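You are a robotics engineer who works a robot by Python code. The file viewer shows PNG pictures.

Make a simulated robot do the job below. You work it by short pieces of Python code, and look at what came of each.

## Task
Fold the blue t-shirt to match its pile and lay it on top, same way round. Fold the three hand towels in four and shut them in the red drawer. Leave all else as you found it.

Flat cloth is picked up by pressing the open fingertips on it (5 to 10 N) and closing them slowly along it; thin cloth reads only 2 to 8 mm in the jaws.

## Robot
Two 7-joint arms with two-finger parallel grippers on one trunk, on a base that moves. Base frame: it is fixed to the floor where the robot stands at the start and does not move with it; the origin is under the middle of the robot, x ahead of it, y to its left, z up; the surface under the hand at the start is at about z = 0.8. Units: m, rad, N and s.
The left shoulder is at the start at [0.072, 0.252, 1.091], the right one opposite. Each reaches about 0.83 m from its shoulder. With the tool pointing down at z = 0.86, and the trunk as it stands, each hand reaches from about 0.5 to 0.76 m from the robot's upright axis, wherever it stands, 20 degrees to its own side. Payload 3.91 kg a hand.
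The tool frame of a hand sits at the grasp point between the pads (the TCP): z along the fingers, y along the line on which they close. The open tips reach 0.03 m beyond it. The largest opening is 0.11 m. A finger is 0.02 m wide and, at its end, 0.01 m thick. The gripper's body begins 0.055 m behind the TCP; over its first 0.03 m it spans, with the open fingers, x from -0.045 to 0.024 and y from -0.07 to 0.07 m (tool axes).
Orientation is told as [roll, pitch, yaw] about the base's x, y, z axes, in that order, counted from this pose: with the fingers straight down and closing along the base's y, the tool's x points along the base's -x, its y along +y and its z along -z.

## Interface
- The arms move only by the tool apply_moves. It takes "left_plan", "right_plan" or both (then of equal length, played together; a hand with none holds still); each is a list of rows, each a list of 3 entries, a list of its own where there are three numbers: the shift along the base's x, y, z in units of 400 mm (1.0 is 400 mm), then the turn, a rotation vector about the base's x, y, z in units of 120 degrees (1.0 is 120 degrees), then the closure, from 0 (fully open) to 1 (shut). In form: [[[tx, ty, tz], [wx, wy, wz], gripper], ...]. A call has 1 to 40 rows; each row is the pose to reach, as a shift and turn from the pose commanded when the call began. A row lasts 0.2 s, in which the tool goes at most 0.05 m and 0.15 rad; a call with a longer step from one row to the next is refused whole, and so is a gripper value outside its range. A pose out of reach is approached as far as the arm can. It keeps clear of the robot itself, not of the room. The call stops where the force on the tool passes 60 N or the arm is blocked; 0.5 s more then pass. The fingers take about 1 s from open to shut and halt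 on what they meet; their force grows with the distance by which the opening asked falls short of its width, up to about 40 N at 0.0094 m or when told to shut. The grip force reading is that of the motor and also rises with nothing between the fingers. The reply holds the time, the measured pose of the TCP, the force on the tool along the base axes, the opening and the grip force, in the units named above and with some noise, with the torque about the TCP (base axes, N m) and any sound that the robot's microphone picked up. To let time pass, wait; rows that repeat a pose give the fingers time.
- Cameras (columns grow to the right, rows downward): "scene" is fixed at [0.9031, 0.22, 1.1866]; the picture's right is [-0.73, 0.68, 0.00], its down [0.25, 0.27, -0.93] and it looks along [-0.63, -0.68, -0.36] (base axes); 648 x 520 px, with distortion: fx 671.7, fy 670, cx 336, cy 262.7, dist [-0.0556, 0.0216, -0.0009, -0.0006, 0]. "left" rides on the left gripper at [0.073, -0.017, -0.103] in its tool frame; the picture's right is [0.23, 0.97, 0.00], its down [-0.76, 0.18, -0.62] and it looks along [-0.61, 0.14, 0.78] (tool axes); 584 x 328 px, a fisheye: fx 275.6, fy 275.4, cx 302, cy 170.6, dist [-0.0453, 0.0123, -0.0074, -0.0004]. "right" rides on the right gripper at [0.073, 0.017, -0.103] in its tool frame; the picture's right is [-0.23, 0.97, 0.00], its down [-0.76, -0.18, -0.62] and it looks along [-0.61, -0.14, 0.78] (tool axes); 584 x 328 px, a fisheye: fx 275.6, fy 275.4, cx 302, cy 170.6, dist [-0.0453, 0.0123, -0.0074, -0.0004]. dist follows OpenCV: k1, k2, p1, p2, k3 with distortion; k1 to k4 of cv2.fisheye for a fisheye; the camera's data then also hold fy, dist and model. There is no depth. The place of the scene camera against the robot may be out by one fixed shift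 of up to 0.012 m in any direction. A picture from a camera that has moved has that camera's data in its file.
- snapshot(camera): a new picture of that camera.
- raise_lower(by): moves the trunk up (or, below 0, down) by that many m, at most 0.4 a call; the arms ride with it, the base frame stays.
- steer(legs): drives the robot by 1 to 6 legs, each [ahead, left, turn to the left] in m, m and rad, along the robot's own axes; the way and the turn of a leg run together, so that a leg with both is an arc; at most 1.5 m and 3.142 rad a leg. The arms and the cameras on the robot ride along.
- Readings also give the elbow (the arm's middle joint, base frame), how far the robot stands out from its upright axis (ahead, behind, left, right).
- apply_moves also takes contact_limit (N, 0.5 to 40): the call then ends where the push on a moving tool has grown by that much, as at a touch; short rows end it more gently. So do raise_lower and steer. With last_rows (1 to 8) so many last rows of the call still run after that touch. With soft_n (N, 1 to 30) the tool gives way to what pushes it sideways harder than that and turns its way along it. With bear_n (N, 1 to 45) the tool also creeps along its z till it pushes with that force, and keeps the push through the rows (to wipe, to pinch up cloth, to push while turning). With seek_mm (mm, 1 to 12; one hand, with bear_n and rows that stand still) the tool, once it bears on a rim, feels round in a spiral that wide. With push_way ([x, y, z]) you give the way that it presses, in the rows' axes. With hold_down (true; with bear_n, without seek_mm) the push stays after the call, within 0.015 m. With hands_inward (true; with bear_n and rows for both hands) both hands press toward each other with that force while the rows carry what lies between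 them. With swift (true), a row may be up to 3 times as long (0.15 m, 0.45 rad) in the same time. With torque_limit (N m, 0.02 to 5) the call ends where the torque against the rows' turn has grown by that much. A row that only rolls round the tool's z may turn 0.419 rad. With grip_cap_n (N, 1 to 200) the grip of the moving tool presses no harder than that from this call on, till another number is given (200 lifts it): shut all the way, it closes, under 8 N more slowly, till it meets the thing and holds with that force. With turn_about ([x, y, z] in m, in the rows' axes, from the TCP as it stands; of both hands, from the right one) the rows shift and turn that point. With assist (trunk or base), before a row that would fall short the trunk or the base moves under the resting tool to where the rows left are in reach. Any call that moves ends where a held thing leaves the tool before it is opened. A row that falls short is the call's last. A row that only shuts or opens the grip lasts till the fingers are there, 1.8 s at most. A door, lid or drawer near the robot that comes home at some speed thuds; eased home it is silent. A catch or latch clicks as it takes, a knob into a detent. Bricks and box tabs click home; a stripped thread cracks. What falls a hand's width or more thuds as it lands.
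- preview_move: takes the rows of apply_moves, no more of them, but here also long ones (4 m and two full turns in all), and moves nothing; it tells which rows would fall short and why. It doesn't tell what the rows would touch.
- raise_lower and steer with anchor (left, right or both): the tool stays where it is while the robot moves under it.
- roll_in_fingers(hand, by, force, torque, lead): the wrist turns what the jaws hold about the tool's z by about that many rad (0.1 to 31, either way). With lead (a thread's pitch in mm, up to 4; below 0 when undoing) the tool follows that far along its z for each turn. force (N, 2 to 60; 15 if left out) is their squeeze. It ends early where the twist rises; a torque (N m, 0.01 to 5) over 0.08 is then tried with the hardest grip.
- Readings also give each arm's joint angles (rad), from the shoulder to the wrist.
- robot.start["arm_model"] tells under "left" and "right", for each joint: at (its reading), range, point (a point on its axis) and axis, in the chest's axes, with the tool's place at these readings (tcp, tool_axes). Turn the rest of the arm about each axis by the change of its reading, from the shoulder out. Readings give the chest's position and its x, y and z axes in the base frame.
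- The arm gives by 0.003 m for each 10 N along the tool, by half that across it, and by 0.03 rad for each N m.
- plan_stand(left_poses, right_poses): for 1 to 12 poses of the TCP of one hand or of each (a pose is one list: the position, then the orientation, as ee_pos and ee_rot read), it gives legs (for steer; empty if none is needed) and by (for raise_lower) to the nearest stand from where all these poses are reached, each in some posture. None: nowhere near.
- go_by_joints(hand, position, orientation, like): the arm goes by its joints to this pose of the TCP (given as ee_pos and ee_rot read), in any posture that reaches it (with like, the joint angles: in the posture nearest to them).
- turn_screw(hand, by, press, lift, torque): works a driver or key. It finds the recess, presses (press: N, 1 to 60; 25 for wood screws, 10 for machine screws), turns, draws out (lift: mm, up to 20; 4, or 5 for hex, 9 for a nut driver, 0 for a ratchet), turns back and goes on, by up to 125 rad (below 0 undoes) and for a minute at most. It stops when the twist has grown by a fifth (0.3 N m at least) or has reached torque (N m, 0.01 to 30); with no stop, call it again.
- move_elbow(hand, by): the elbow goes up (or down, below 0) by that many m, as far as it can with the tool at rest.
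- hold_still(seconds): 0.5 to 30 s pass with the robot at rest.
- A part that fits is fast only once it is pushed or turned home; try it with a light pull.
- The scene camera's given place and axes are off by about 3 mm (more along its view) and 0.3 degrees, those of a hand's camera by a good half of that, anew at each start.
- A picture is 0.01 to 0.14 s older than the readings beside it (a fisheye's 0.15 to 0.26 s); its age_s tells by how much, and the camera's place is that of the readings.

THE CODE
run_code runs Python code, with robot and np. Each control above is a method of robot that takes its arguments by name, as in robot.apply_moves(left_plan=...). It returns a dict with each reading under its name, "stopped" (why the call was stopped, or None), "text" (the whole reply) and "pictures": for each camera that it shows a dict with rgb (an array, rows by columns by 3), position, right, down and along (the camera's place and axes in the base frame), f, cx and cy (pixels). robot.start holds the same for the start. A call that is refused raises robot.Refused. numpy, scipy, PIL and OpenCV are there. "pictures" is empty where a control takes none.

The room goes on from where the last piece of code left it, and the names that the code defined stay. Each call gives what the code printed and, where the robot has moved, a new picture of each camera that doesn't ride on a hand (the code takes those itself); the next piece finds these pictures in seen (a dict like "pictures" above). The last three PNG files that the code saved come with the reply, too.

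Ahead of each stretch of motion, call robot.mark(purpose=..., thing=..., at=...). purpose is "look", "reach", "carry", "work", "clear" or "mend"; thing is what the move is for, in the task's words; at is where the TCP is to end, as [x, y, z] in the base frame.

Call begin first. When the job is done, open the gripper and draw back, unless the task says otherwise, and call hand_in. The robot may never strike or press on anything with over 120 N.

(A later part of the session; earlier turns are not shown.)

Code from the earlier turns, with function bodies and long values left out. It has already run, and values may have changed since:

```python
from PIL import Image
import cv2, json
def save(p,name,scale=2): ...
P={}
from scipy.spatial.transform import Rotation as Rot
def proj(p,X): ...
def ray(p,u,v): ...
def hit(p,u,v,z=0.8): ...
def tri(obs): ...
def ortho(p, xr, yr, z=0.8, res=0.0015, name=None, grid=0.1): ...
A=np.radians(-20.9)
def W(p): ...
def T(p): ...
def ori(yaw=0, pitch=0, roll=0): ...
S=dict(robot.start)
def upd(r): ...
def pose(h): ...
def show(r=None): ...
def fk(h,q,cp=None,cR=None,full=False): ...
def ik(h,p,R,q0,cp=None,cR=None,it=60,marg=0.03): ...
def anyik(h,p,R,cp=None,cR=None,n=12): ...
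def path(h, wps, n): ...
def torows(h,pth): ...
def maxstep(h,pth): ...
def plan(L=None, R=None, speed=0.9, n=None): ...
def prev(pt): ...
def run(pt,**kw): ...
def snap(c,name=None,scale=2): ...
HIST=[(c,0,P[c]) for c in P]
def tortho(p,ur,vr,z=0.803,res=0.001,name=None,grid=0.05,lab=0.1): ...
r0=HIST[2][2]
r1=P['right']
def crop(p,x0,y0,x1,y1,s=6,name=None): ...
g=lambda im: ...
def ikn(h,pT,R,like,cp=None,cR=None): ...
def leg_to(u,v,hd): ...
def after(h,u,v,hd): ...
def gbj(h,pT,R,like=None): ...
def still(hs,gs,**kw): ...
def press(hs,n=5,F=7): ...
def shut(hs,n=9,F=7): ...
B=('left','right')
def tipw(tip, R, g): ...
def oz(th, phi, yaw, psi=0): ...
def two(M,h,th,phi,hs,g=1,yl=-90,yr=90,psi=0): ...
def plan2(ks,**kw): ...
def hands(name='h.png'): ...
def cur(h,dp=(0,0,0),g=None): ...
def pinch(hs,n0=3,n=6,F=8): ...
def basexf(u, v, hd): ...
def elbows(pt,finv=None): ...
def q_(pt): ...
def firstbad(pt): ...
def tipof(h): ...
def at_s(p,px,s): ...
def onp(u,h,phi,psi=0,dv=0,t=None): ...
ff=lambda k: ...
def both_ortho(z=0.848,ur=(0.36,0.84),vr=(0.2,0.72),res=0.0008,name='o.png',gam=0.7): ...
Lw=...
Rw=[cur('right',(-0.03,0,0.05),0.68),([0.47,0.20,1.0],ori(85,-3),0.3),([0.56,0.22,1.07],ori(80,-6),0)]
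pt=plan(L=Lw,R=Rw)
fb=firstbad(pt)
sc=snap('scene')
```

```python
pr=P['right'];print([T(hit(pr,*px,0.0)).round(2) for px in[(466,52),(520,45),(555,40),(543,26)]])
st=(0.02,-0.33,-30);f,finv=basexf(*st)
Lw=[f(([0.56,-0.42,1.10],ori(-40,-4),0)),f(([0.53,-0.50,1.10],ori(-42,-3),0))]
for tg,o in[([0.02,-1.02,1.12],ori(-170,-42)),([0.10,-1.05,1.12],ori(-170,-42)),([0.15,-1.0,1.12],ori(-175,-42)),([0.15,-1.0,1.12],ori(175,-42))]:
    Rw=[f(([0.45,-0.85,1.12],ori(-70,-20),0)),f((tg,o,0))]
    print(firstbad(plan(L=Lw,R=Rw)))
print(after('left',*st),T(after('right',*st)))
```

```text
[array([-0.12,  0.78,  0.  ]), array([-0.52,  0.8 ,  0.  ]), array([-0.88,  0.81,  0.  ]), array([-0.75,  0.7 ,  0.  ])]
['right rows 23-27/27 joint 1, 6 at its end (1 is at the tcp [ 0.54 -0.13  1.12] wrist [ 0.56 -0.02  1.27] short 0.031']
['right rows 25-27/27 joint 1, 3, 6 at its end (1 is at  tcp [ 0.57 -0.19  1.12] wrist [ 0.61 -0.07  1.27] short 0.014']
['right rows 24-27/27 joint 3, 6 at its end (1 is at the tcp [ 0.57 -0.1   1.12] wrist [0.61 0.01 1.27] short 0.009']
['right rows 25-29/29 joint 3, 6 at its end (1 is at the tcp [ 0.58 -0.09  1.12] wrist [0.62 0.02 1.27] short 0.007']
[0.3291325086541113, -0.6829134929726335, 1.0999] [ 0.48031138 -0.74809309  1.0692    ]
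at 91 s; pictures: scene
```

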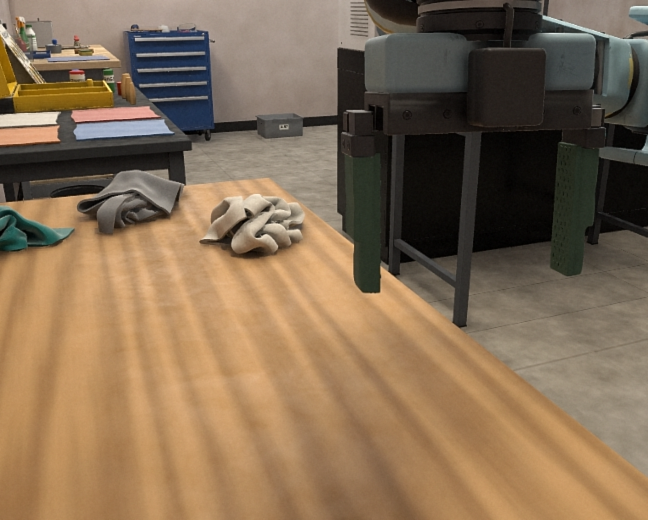

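```python
def rf(p,yaw=0,pitch=0,g=0,roll=0):
    b=S['robot x, y, heading'];hd=b[2]-A
    return (T([b[0],b[1],0])+Rot.from_euler('z',hd).apply(p),ori(np.degrees(hd)+yaw,pitch,roll),g)
Lw=[rf([0.54,0.20,1.14],0,-38)];Rw=[rf([0.48,-0.33,1.14],-40,-38)]
pt=plan(L=Lw,R=Rw);fb=firstbad(pt);print(fb,elbows(pt)['left'][0][:,1].max())
if fb=='ok':
    robot.mark(purpose='look',thing='red drawer',at=W(Rw[-1][0]).tolist())
    run(pt)
    st=(-0.13,-0.10,-110)
    robot.mark(purpose='look',thing='red drawer',at=after('right',*st))
    r=upd(robot.steer(legs=[leg_to(*st)]));show(r)
    snap('left');snap('right')
    Image.fromarray(np.vstack([P['left']['rgb'][::-1,::-1],P['right']['rgb'][::-1,::-1]])).resize((1168,1312),Image.LANCZOS).save('h.png')
```

```text
ok 0.677395501066457
   left joints allow a turn about the tool's z of : [4.189, -1.92]
   right joints allow a turn about the tool's z of : [1.222, -4.538]
left T [0.381  0.5075 1.1405] rpy [ -0.7 -38.   20.9] F [-0.2 -0.3 -0.2] w 0.1099 gf 0.1 q [ 2.51  0.8  -1.44  1.96  1.39 -1.59  1.16]
right T [ 0.508  -0.01    1.1402] rpy [  0.1 -37.9 -20.1] F [ 0.   0.2 -0.4] w 0.1097 gf 0.1 q [ 2.57  0.98 -1.46  2.08  1.36 -1.99  1.64]
base T [-0.057  0.133] hd 20.3 chest [-0.005  0.151  1.1  ] t 94.1
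   cut short : leg 1
left T [-0.142  -0.6746  1.1402] rpy [  -0.6  -38.  -110.8] F [0.1 0.4 0. ] w 0.1099 gf 0.0 q [ 2.51  0.8  -1.44  1.96  1.39 -1.59  1.16]
right T [-0.6131 -0.4252  1.14  ] rpy [   0.   -37.9 -151.6] F [-0.   0.1 -0.2] w 0.1097 gf 0.1 q [ 2.57  0.98 -1.46  2.08  1.36 -2.    1.63]
base T [-0.129 -0.1  ] hd -111.5 chest [-0.152 -0.149  1.1  ] t 99.8
at 100 s; pictures: scene, h.png
```

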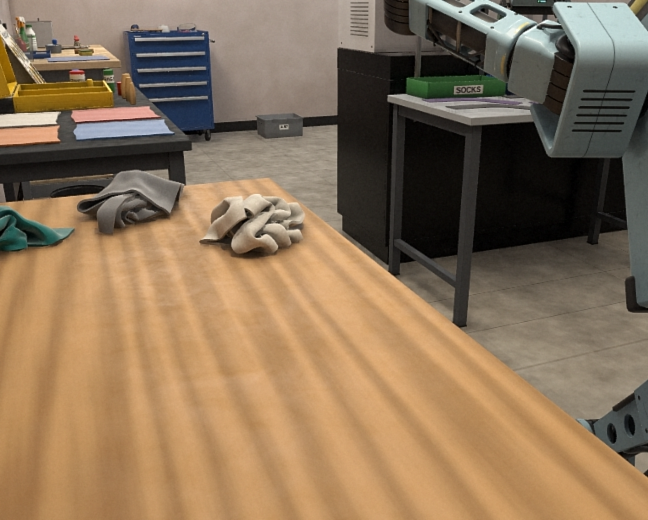

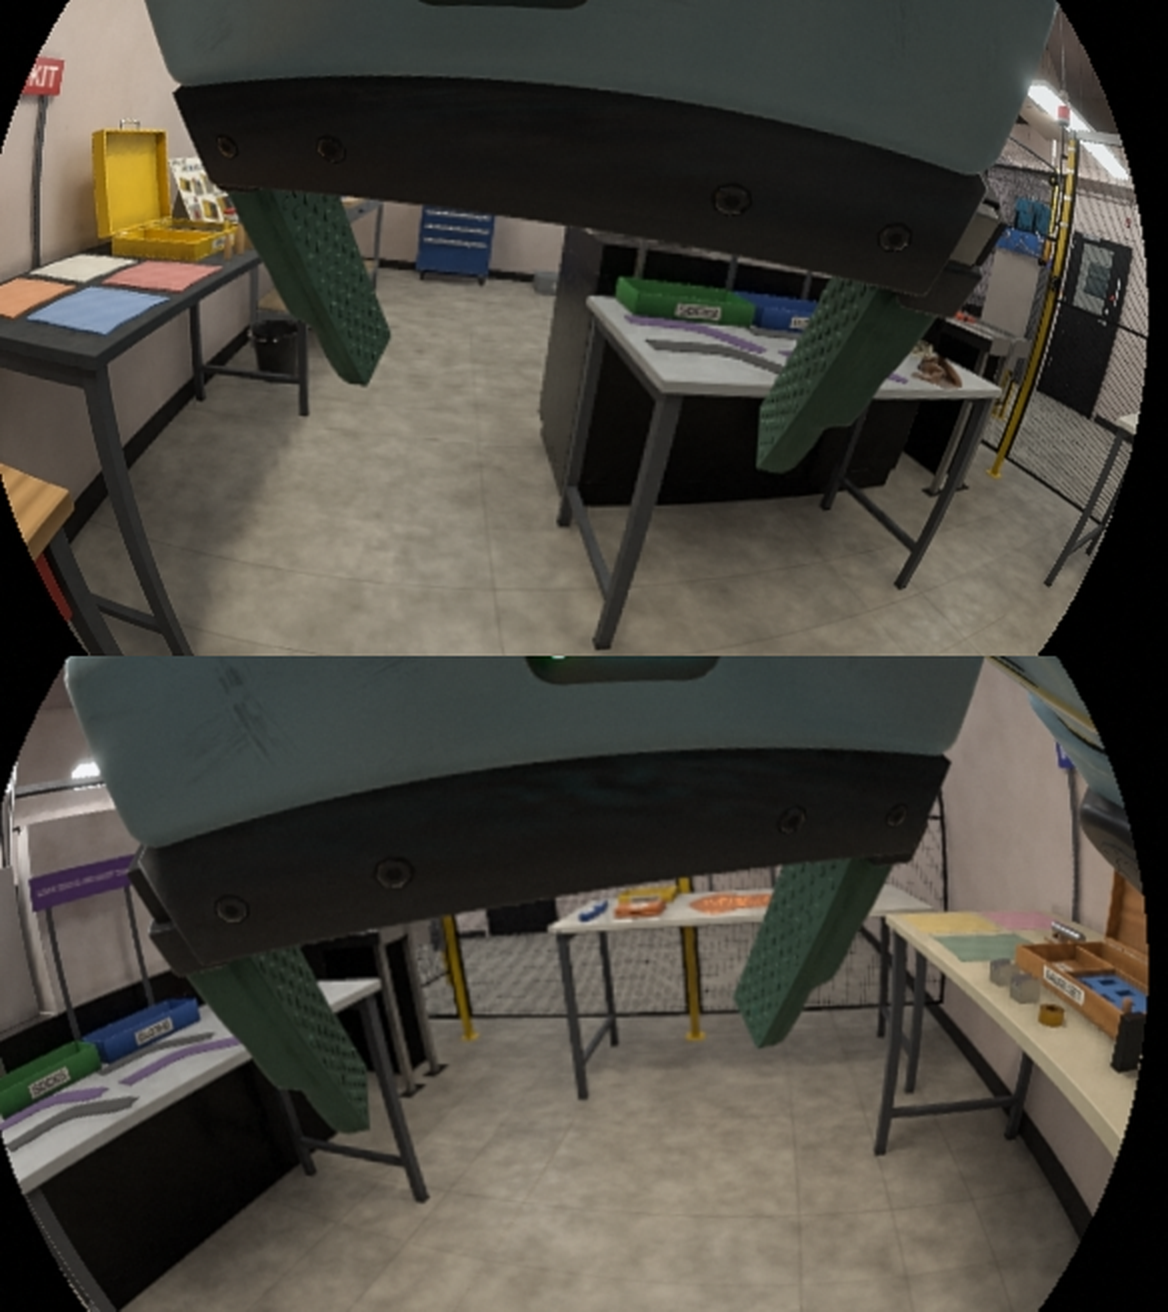

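```python
print(r['text'])
pl=P['left'];pr=P['right']
def hit_u(p,px,u):
    o=T(p['position']);w=T(ray(p,*px));return (o+w*(u-o[0])/w[0]).round(3)
un=lambda x,y:(583-x/2,327-y/2)
print([hit_u(pl,un(*px),0.36) for px in[(42,556),(70,617),(72,493),(33,557)]])
print('cream leg',T(hit(pr,*un(880,1155-656),0)).round(2))
Image.fromarray(g(crop(pl,500,0,584,110,9))[::-1,::-1]).save('c.png')
```

```text
clock: 99.8
left_ee_pos: [-0.3733, -0.5796, 1.1402]
left_ee_rot: [-0.01, -0.663, -2.298]
left_force: [0.2, 0.3, 0.0]
left_moment: [-0.05, 0.04, 0.0]
left_grip_width: 0.1099
left_finger_force: 0.0
left_joint angles: [2.512, 0.796, -1.435, 1.958, 1.391, -1.59, 1.155]
left_elbow: [-0.0149, -0.585, 1.194]
right_ee_pos: [-0.7244, -0.1785, 1.14]
right_ee_rot: [0.0, -0.661, -3.011]
right_force: [0.0, 0.1, -0.2]
right_moment: [-0.03, 0.01, 0.0]
right_grip_width: 0.1097
right_finger_force: 0.1
right_joint angles: [2.574, 0.983, -1.463, 2.079, 1.365, -1.995, 1.634]
right_elbow: [-0.71, 0.1089, 1.1879]
trunk travel left (down, up): [-0.354, 0.161]
robot x, y, heading: [-0.1559, -0.0479, -2.31]
stands out: [0.57, 0.3, 0.54, 0.58]
chest position: [-0.1949, -0.0856, 1.0998]
chest axes: [[-0.5796, -0.6378, -0.5073], [0.74, -0.6726, 0.0003], [-0.3414, -0.3752, 0.8618]]
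cut short: leg 1
[array([ 0.36 , -0.903,  0.747]), array([ 0.36 , -0.9  ,  0.646]), array([ 0.36 , -1.007,  0.773]), array([ 0.36 , -0.886,  0.757])]
cream leg [-2.12  0.11  0.  ]
at 100 s; pictures: c.png
```

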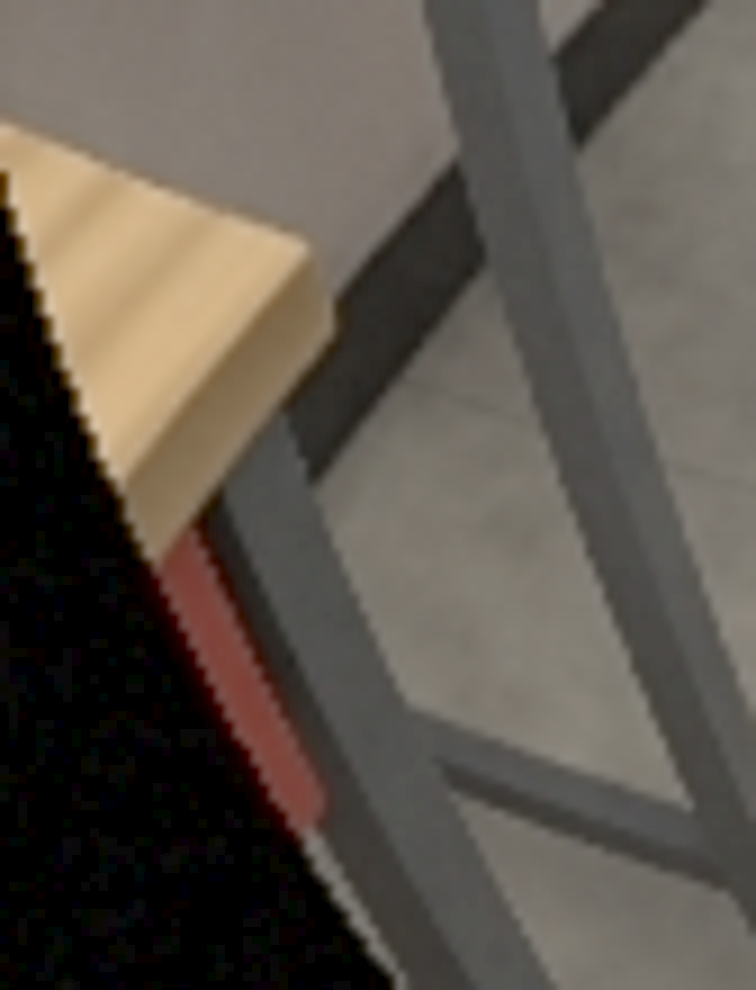

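```python
st=(0.08,-0.31,0)
robot.mark(purpose='reach',thing='hand towels',at=after('right',*st))
r=upd(robot.steer(legs=[leg_to(*st)]));show(r);print(r['text'].splitlines()[-3:])
Lw=[([0.55,-0.33,1.06],ori(-55,-4),0)];Rw=[([0.50,-0.70,1.07],ori(0,-2),0)]
print(firstbad(plan(L=Lw,R=Rw)))
hands()
```

```text
cut short : leg 1
left T [ 0.6167 -0.1142  1.1401] rpy [ -0.6 -38.   -0.5] F [-0.3 -0.1 -0.1] w 0.1099 gf 0.0 q [ 2.51  0.8  -1.43  1.96  1.39 -1.59  1.15]
right T [ 0.5468 -0.6424  1.1403] rpy [ -0.1 -37.9 -41.3] F [-0.1  0.1 -0.3] w 0.1097 gf 0.1 q [ 2.57  0.98 -1.46  2.08  1.36 -2.    1.63]
base T [ 0.072 -0.309] hd -1.1 chest [ 0.128 -0.306  1.1  ] t 104.9
['chest position: [0.0104, -0.3312, 1.0999]', 'chest axes: [[0.7993, -0.322, -0.5073], [0.3738, 0.9275, 0.0003], [0.4704, -0.1899, 0.8618]]', 'cut short: leg 1']
ok
at 105 s; pictures: scene, h.png
```

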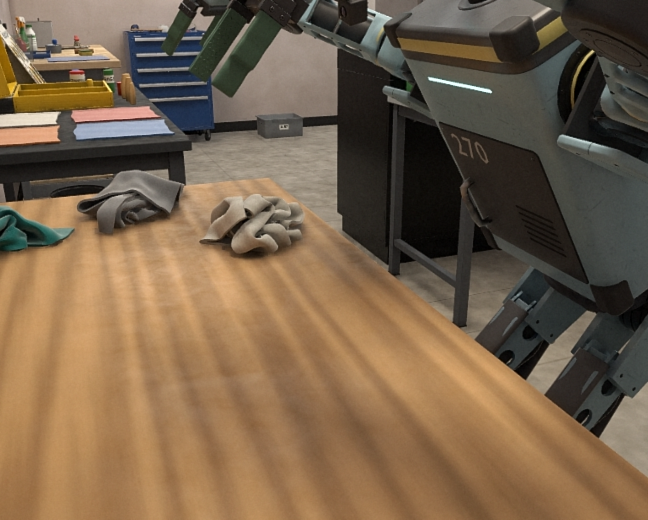

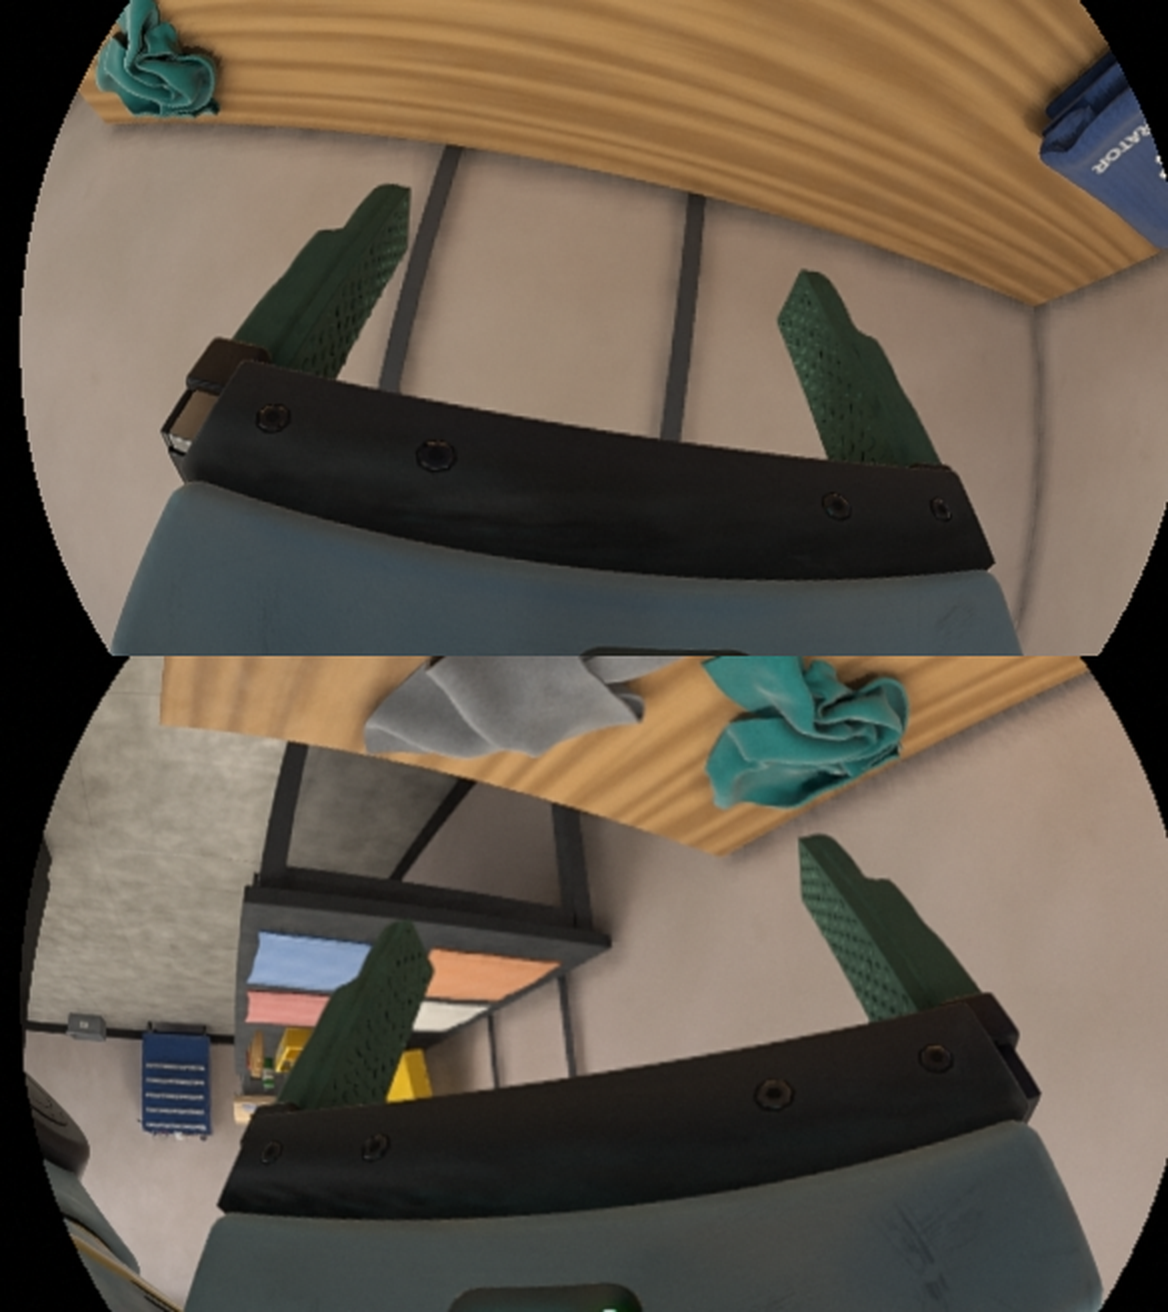

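```python
Lw=[([0.52,-0.40,1.04],ori(-70,-2),0)];Rw=[([0.50,-0.74,1.05],ori(0,-2),0)]
pt=plan(L=Lw,R=Rw);fb=firstbad(pt);print(fb)
if fb=='ok':
    robot.mark(purpose='reach',thing='hand towels',at=W(Rw[-1][0]).tolist())
    run(pt)
    snap('left','left.png',2.4);snap('right','right.png',2.4)
    both_ortho(z=0.82,ur=(0.3,1.1),vr=(-1.0,-0.4),res=0.0009,gam=1)
```

```text
ok
   left joints allow a turn about the tool's z of : [3.316, -2.793]
   right joints allow a turn about the tool's z of : [2.443, -3.491]
left T [ 0.5195 -0.3988  1.0401] rpy [ -0.1  -1.9 -70.1] F [-0.4  0.2  0. ] w 0.1099 gf 0.0 q [ 2.35 -0.01 -1.43  1.44  1.79 -1.7   0.29]
right T [ 0.4999 -0.7392  1.0497] rpy [ 0.1 -2.2  0.3] F [ 0.6  0.2 -0.2] w 0.1097 gf 0.1 q [ 2.39  1.32 -1.44  1.89  1.76 -1.9   0.58]
base T [ 0.072 -0.309] hd -1.0 chest [ 0.128 -0.305  1.099] t 107.4
at 107 s; pictures: scene, left.png, right.png, o.png
```

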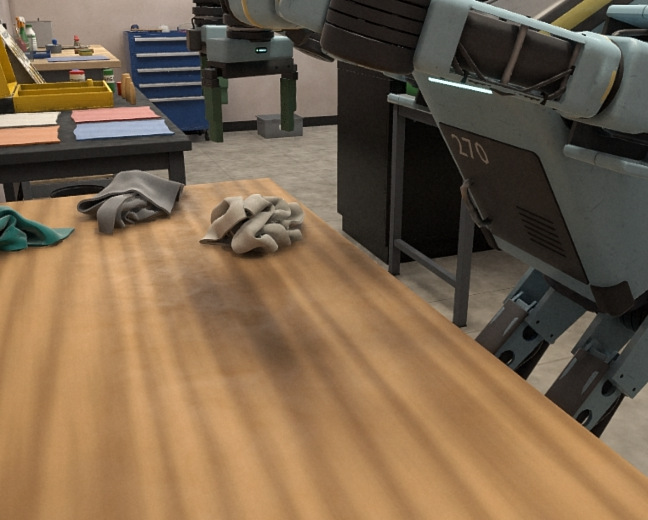

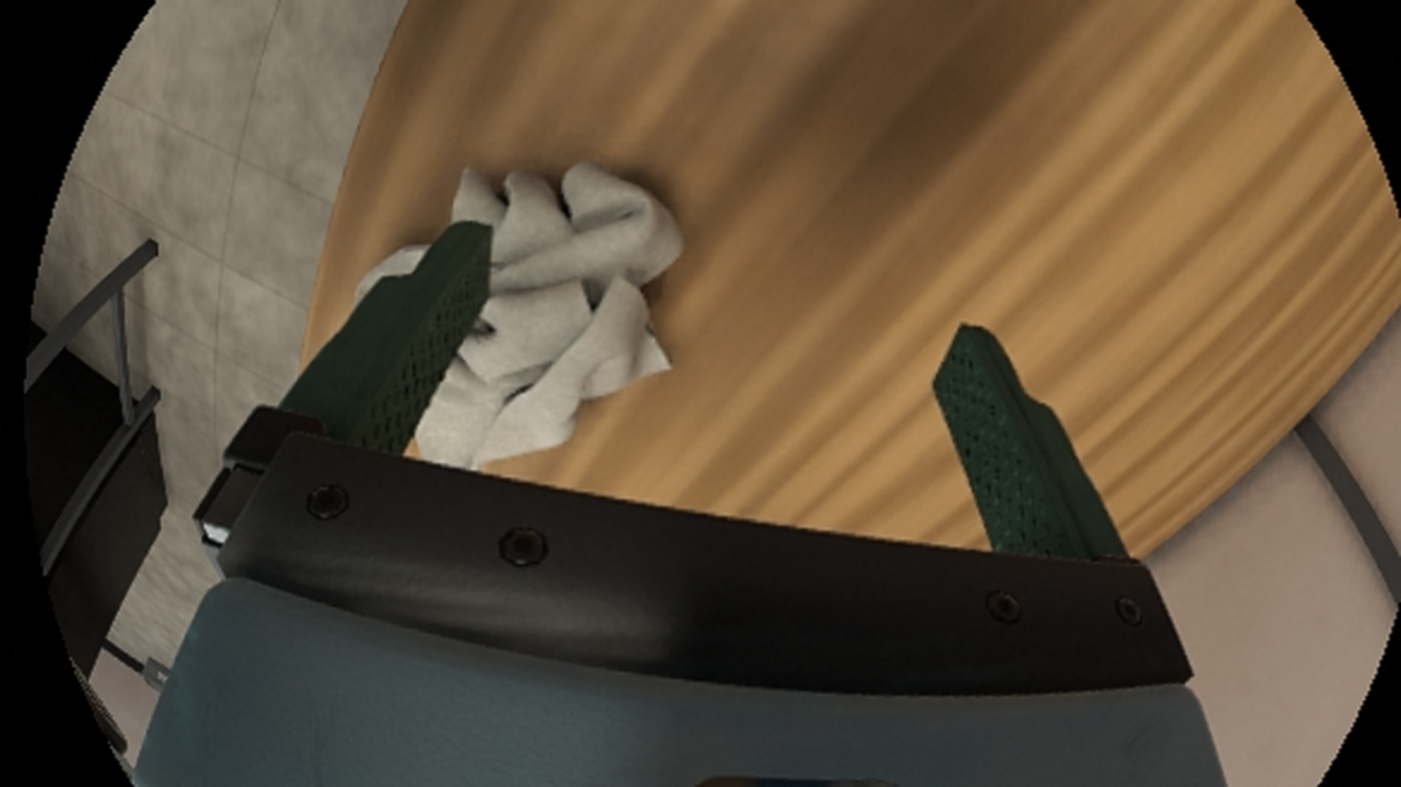

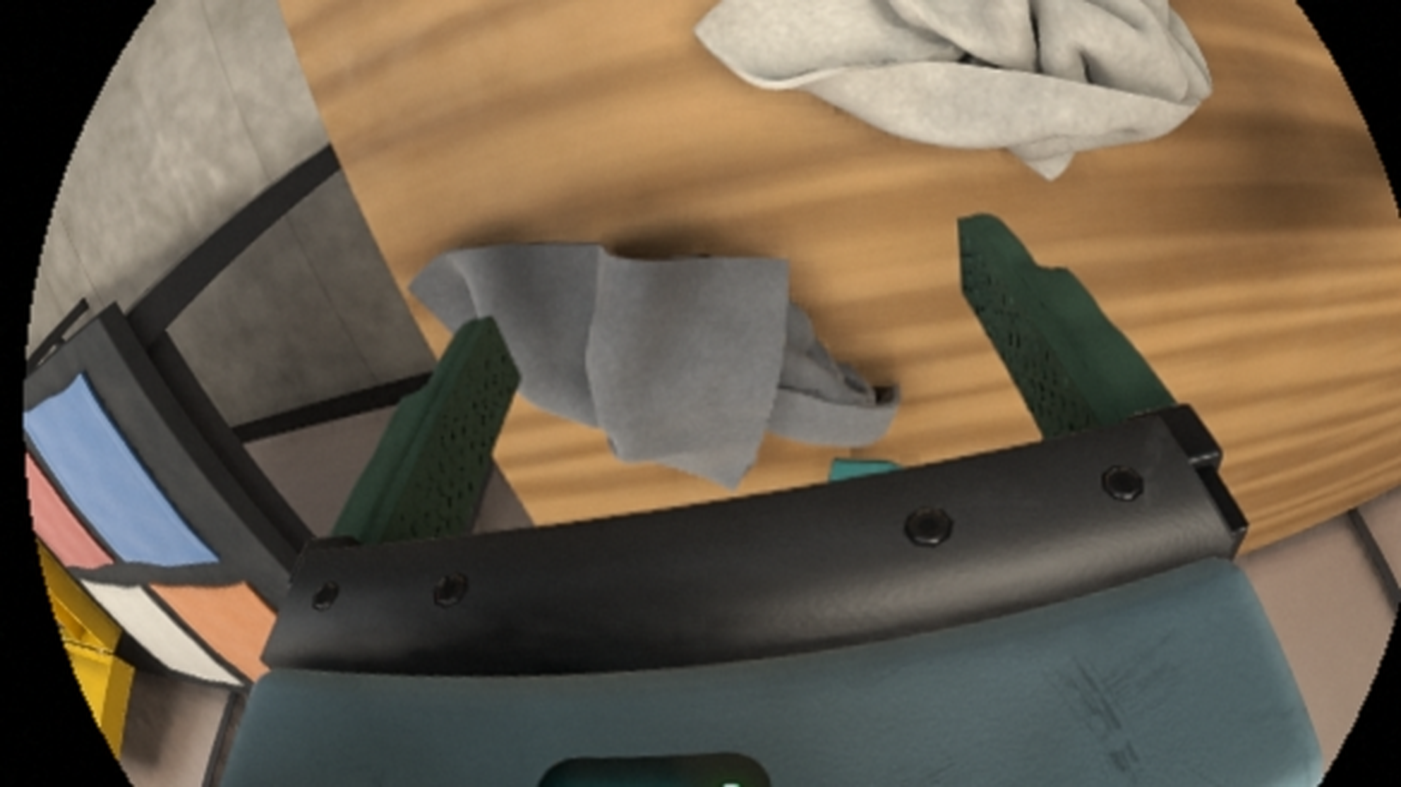

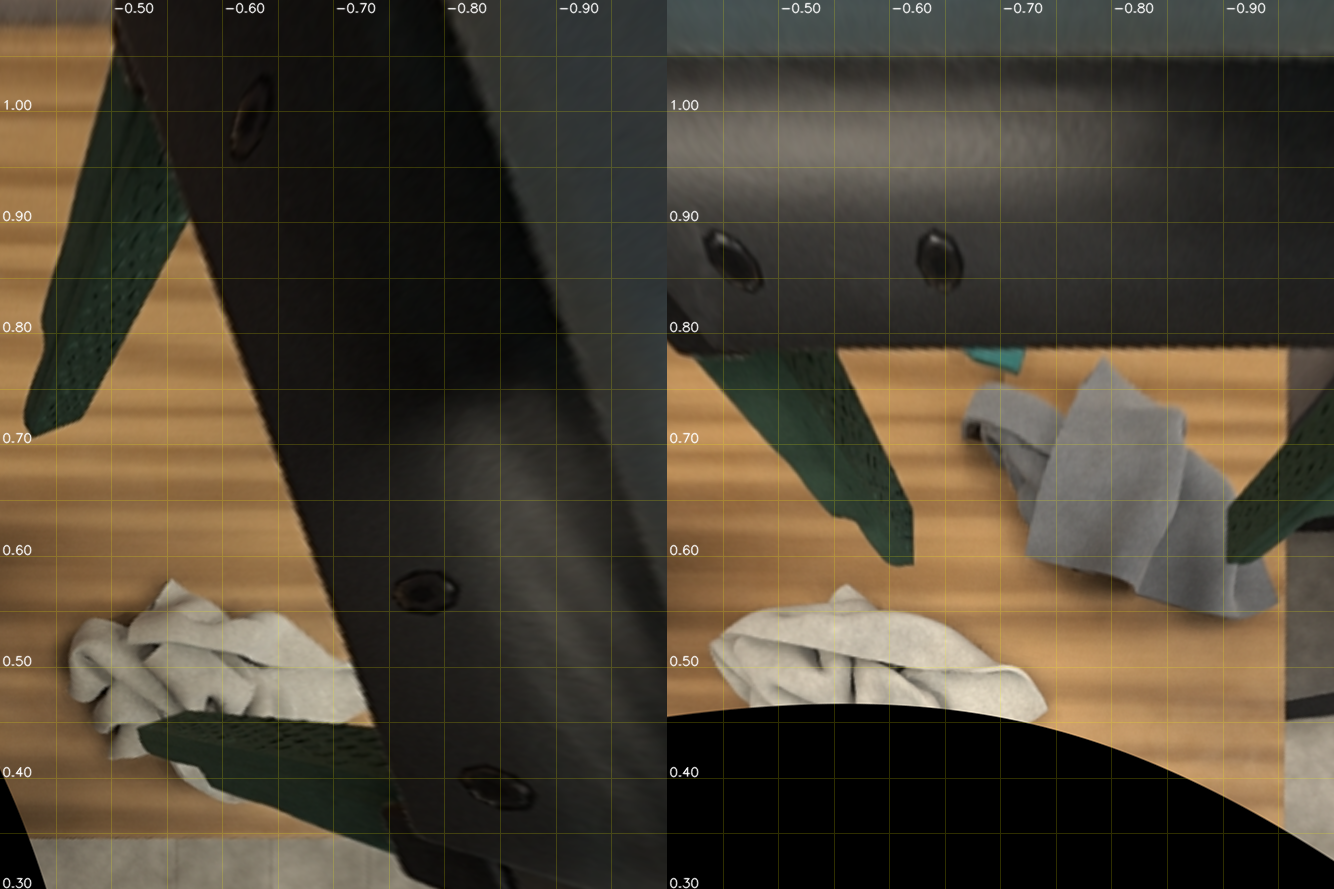

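```python
def zoom(p,cT,rad,size=620,gam=0.8,up=None):
    # virtual pinhole view centred on a table-frame point; returns image and pixel->(u,v) mapper
    o=p['position'];w=W(cT)-o;d=np.linalg.norm(w);w/=d
    upv=np.array([0,0,1.]) if abs(w[2])<0.85 else W([1,0,0])
    if up is not None: upv=W(up)
    rt=np.cross(w,upv);rt/=np.linalg.norm(rt);dn=np.cross(w,rt)
    s=np.linspace(-rad,rad,size);X=W(cT)+s[None,:,None]*rt+s[:,None,None]*dn
    uv=proj(p,X).astype(np.float32);im=cv2.remap(p['rgb'],uv[...,0],uv[...,1],cv2.INTER_CUBIC)
    return (255*(im/255.)**gam).astype(np.uint8),uv
ZM={}
def zooms(ps,cT,rad,name='z.png',cols=2,size=620,gam=0.8,marks=(),norm=False):
    ims=[];uvs=[]
    for p in ps:
        im,uv=zoom(p,cT,rad,size,gam)
        if norm:
            lab=cv2.cvtColor(im,cv2.COLOR_RGB2LAB);lab[...,0]=cv2.createCLAHE(2.0,(4,4)).apply(lab[...,0]);im=cv2.cvtColor(lab,cv2.COLOR_LAB2RGB)
        im=np.ascontiguousarray(im)
        for k,m in enumerate(marks):
            q=proj(p,W(m));j=np.unravel_index(np.argmin(((uv-q)**2).sum(-1)),uv.shape[:2]);cv2.circle(im,(int(j[1]),int(j[0])),3,(255,0,0),-1);cv2.putText(im,str(k),(int(j[1])+5,int(j[0])-4),0,0.45,(255,0,0),1)
        ims.append(im);uvs.append(uv)
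    while len(ims)%cols:ims.append(np.zeros_like(ims[0]))
    Image.fromarray(np.vstack([np.hstack(ims[i:i+cols]) for i in range(0,len(ims),cols)])).save(name)
    ZM[name]=(ps,uvs,cols,size)
def zp(x,y,name='z.png'):
    ps,uvs,cols,size=ZM[name];i=int(y//size)*cols+int(x//size);u,v=uvs[i][int(y%size),int(x%size)];return (ps[i],float(u),float(v))
def ztri(pts,name='z.png'):
    X,e=tri([zp(x,y,name) for x,y in pts]);return T(X).round(4),e
def zhit(x,y,z,name='z.png'):
    p,u,v=zp(x,y,name);return T(hit(p,u,v,z)).round(4)
sc=snap('scene');rA=P['right'];lA=P['left'];rB=[p_ for c_,t_,p_ in HIST if c_=='right' and abs(t_-104.9)<0.2][0]
zooms([sc,rA,r1,rB],[0.64,-0.81,0.83],0.19,'z.png')
zooms([sc,rA,r0,lA],[0.48,-0.58,0.83],0.17,'z2.png')
```

```text
at 107 s; pictures: z.png, z2.png
```

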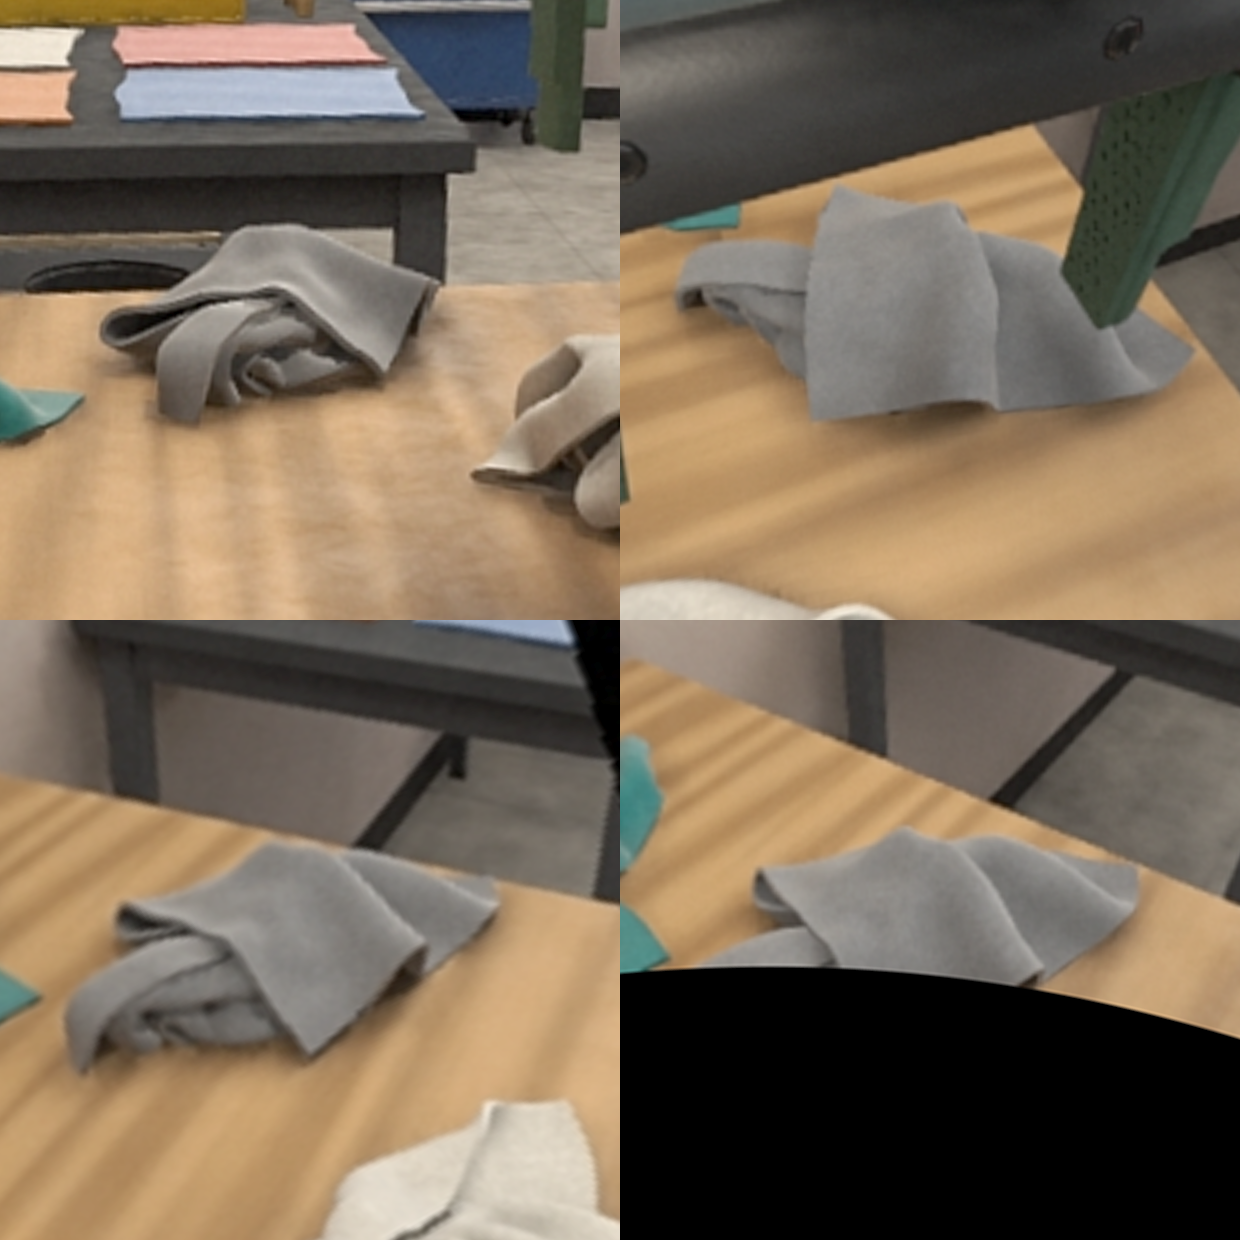

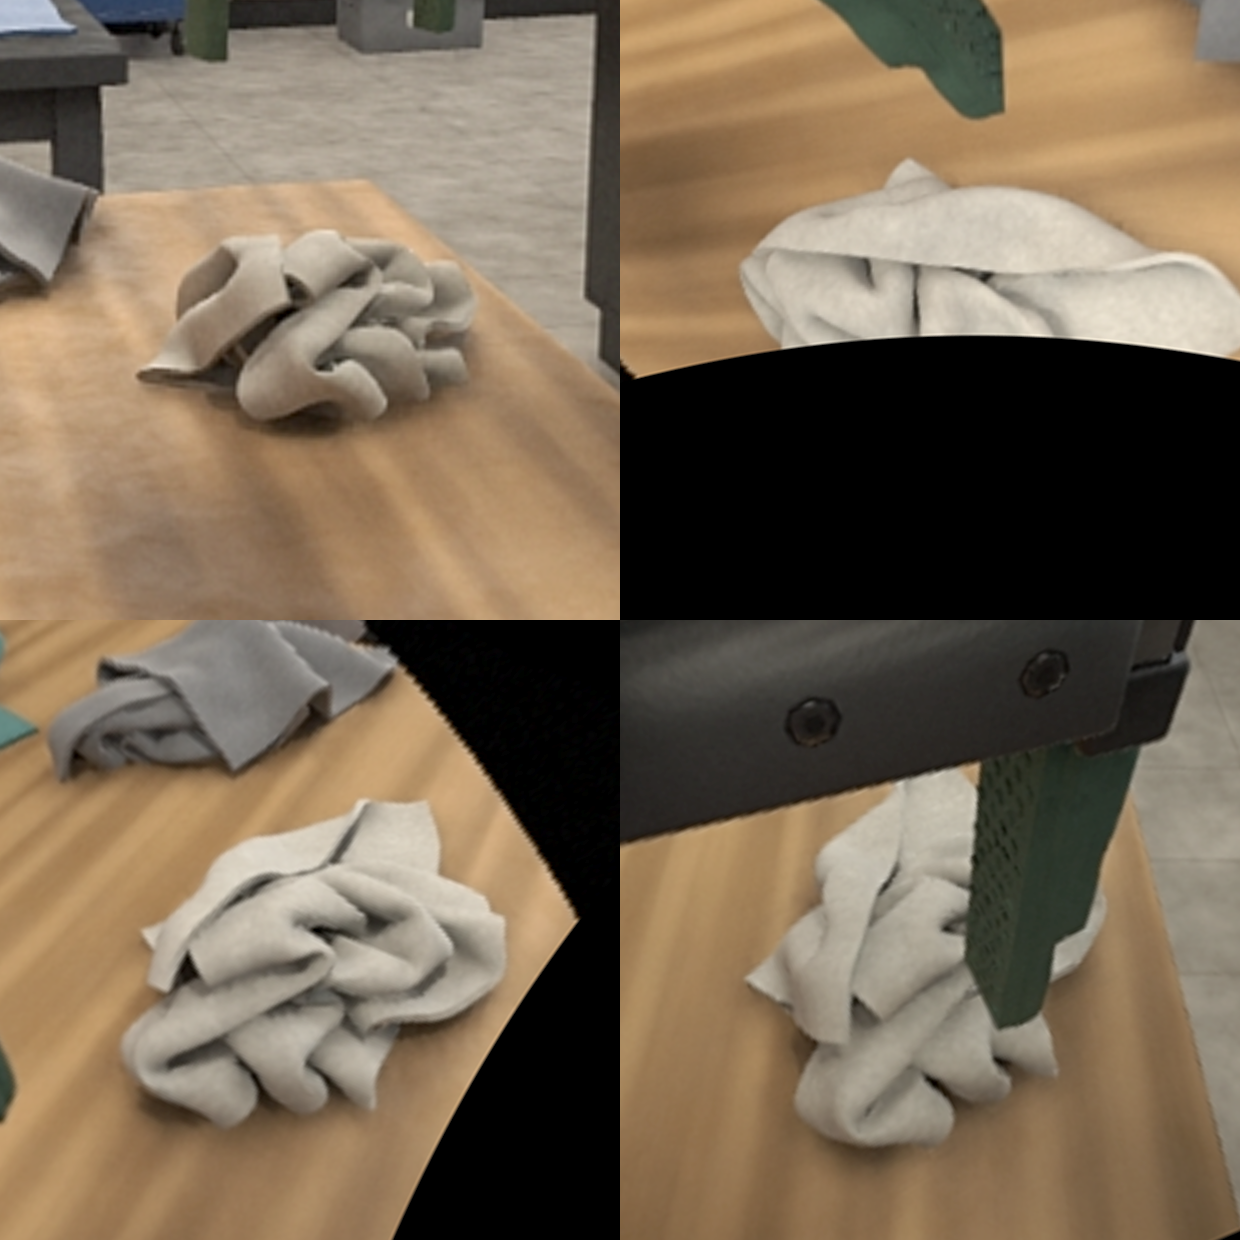

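```python
print('G1',ztri([(381,378),(813,420),(311,1058)]))
print('G2',ztri([(1193,350),(497,880),(1138,868)]))
print('Gridge',ztri([(437,284),(1160,388),(499,905),(1137,900)]))
print('Gpleat',ztri([(997,408),(424,972)]))
print('Ghump',ztri([(285,290),(228,938)]),ztri([(285,290),(808,285)]))
print('B1',ztri([(138,375),(909,158),(141,932),(747,980)],'z2.png'))
zooms([r1,rA,r0,lA],[0.47,-0.70,0.815],0.08,'z3.png')
```

```text
G1 (array([ 0.6047, -0.7231,  0.8096]), [0.0023, 0.0009, 0.0031])
G2 (array([ 0.5621, -0.9603,  0.8028]), [0.0032, 0.0033, 0.0011])
Gridge (array([ 0.546 , -0.9171,  0.8144]), [0.0027, 0.0015, 0.0054, 0.0021])
Gpleat (array([ 0.5715, -0.8256,  0.8078]), [0.0016, 0.0016])
Ghump (array([ 0.6608, -0.7423,  0.8603]), [0.0001, 0.0001]) (array([ 0.661 , -0.7437,  0.8602]), [0.0006, 0.0006])
B1 (array([ 0.5796, -0.558 ,  0.8088]), [0.0009, 0.0012, 0.0016, 0.0023])
at 107 s; pictures: z3.png
```

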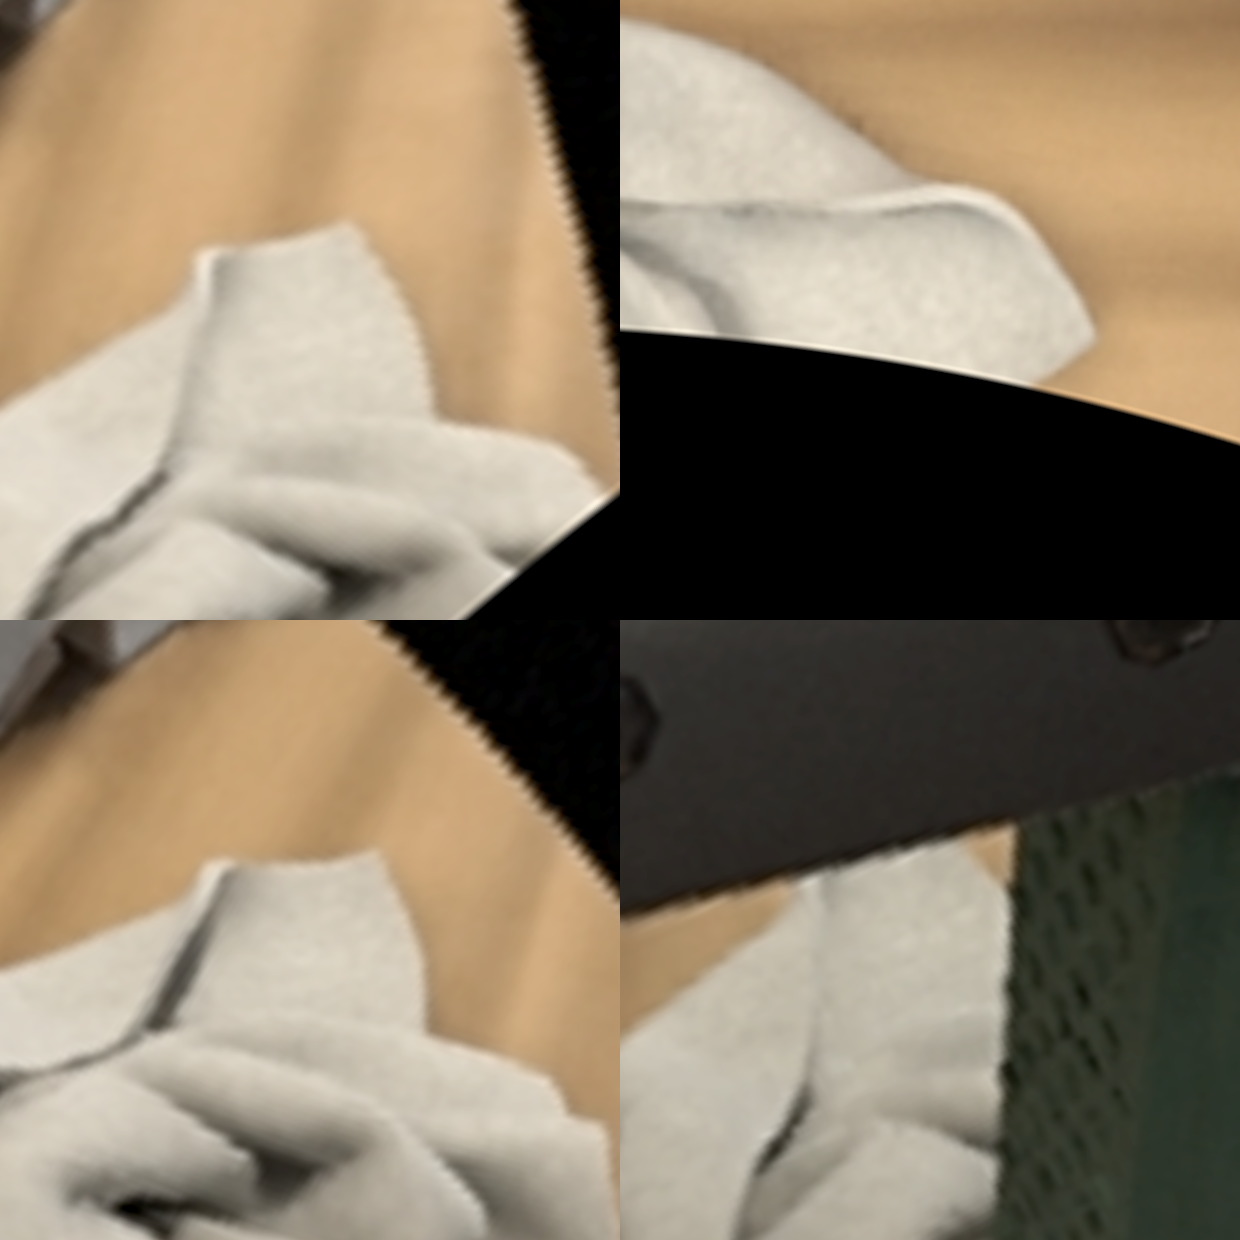

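```python
print('B2',ztri([(348,222),(1098,340),(380,852)],'z3.png'))
zooms([sc,rA,r1,lA],[0.55,-0.55,0.82],0.065,'z3.png')
```

```text
B2 (array([ 0.4631, -0.7435,  0.8093]), [0.0021, 0.0007, 0.0016])
at 107 s; pictures: z3.png
```

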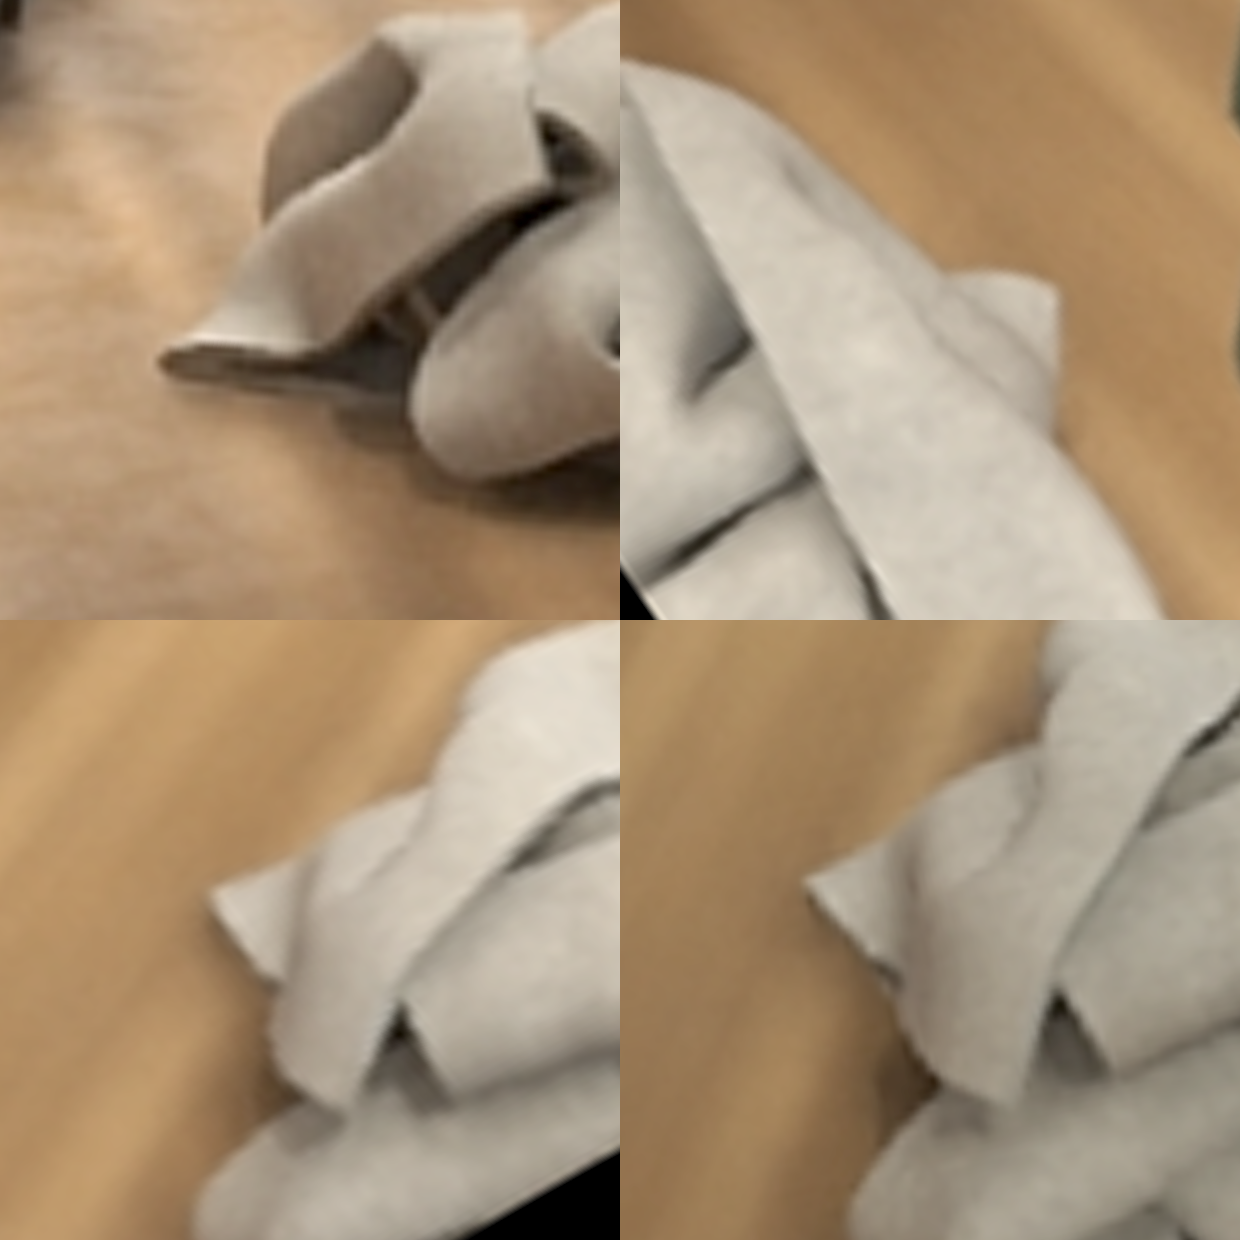

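```python
N='z3.png'
X5,e=ztri([(550,185),(347,1112),(1015,1108)],N);print('B5',X5,e)
def epi(x,y,name,zs):
    return [zhit(x,y,z,name) for z in zs]
print('edge top',ztri([(522,14),(420,975),(1075,925)],N))
print('side edge',ztri([(440,242),(275,1065),(935,1075)],N))
print('side low',ztri([(320,355),(275,985),(897,985)],N))
zooms([sc,r0,r1,lA],X5,0.06,'z4.png',marks=[X5])
```

```text
B5 [ 0.5133 -0.4888  0.8633] [0.0005, 0.0023, 0.0018]
edge top (array([ 0.5108, -0.5073,  0.8912]), [0.005, 0.0073, 0.0027])
side edge (array([ 0.5326, -0.4997,  0.8491]), [0.001, 0.0011, 0.0003])
side low (array([ 0.5517, -0.537 ,  0.815 ]), [0.0014, 0.0001, 0.0014])
at 107 s; pictures: z4.png
```

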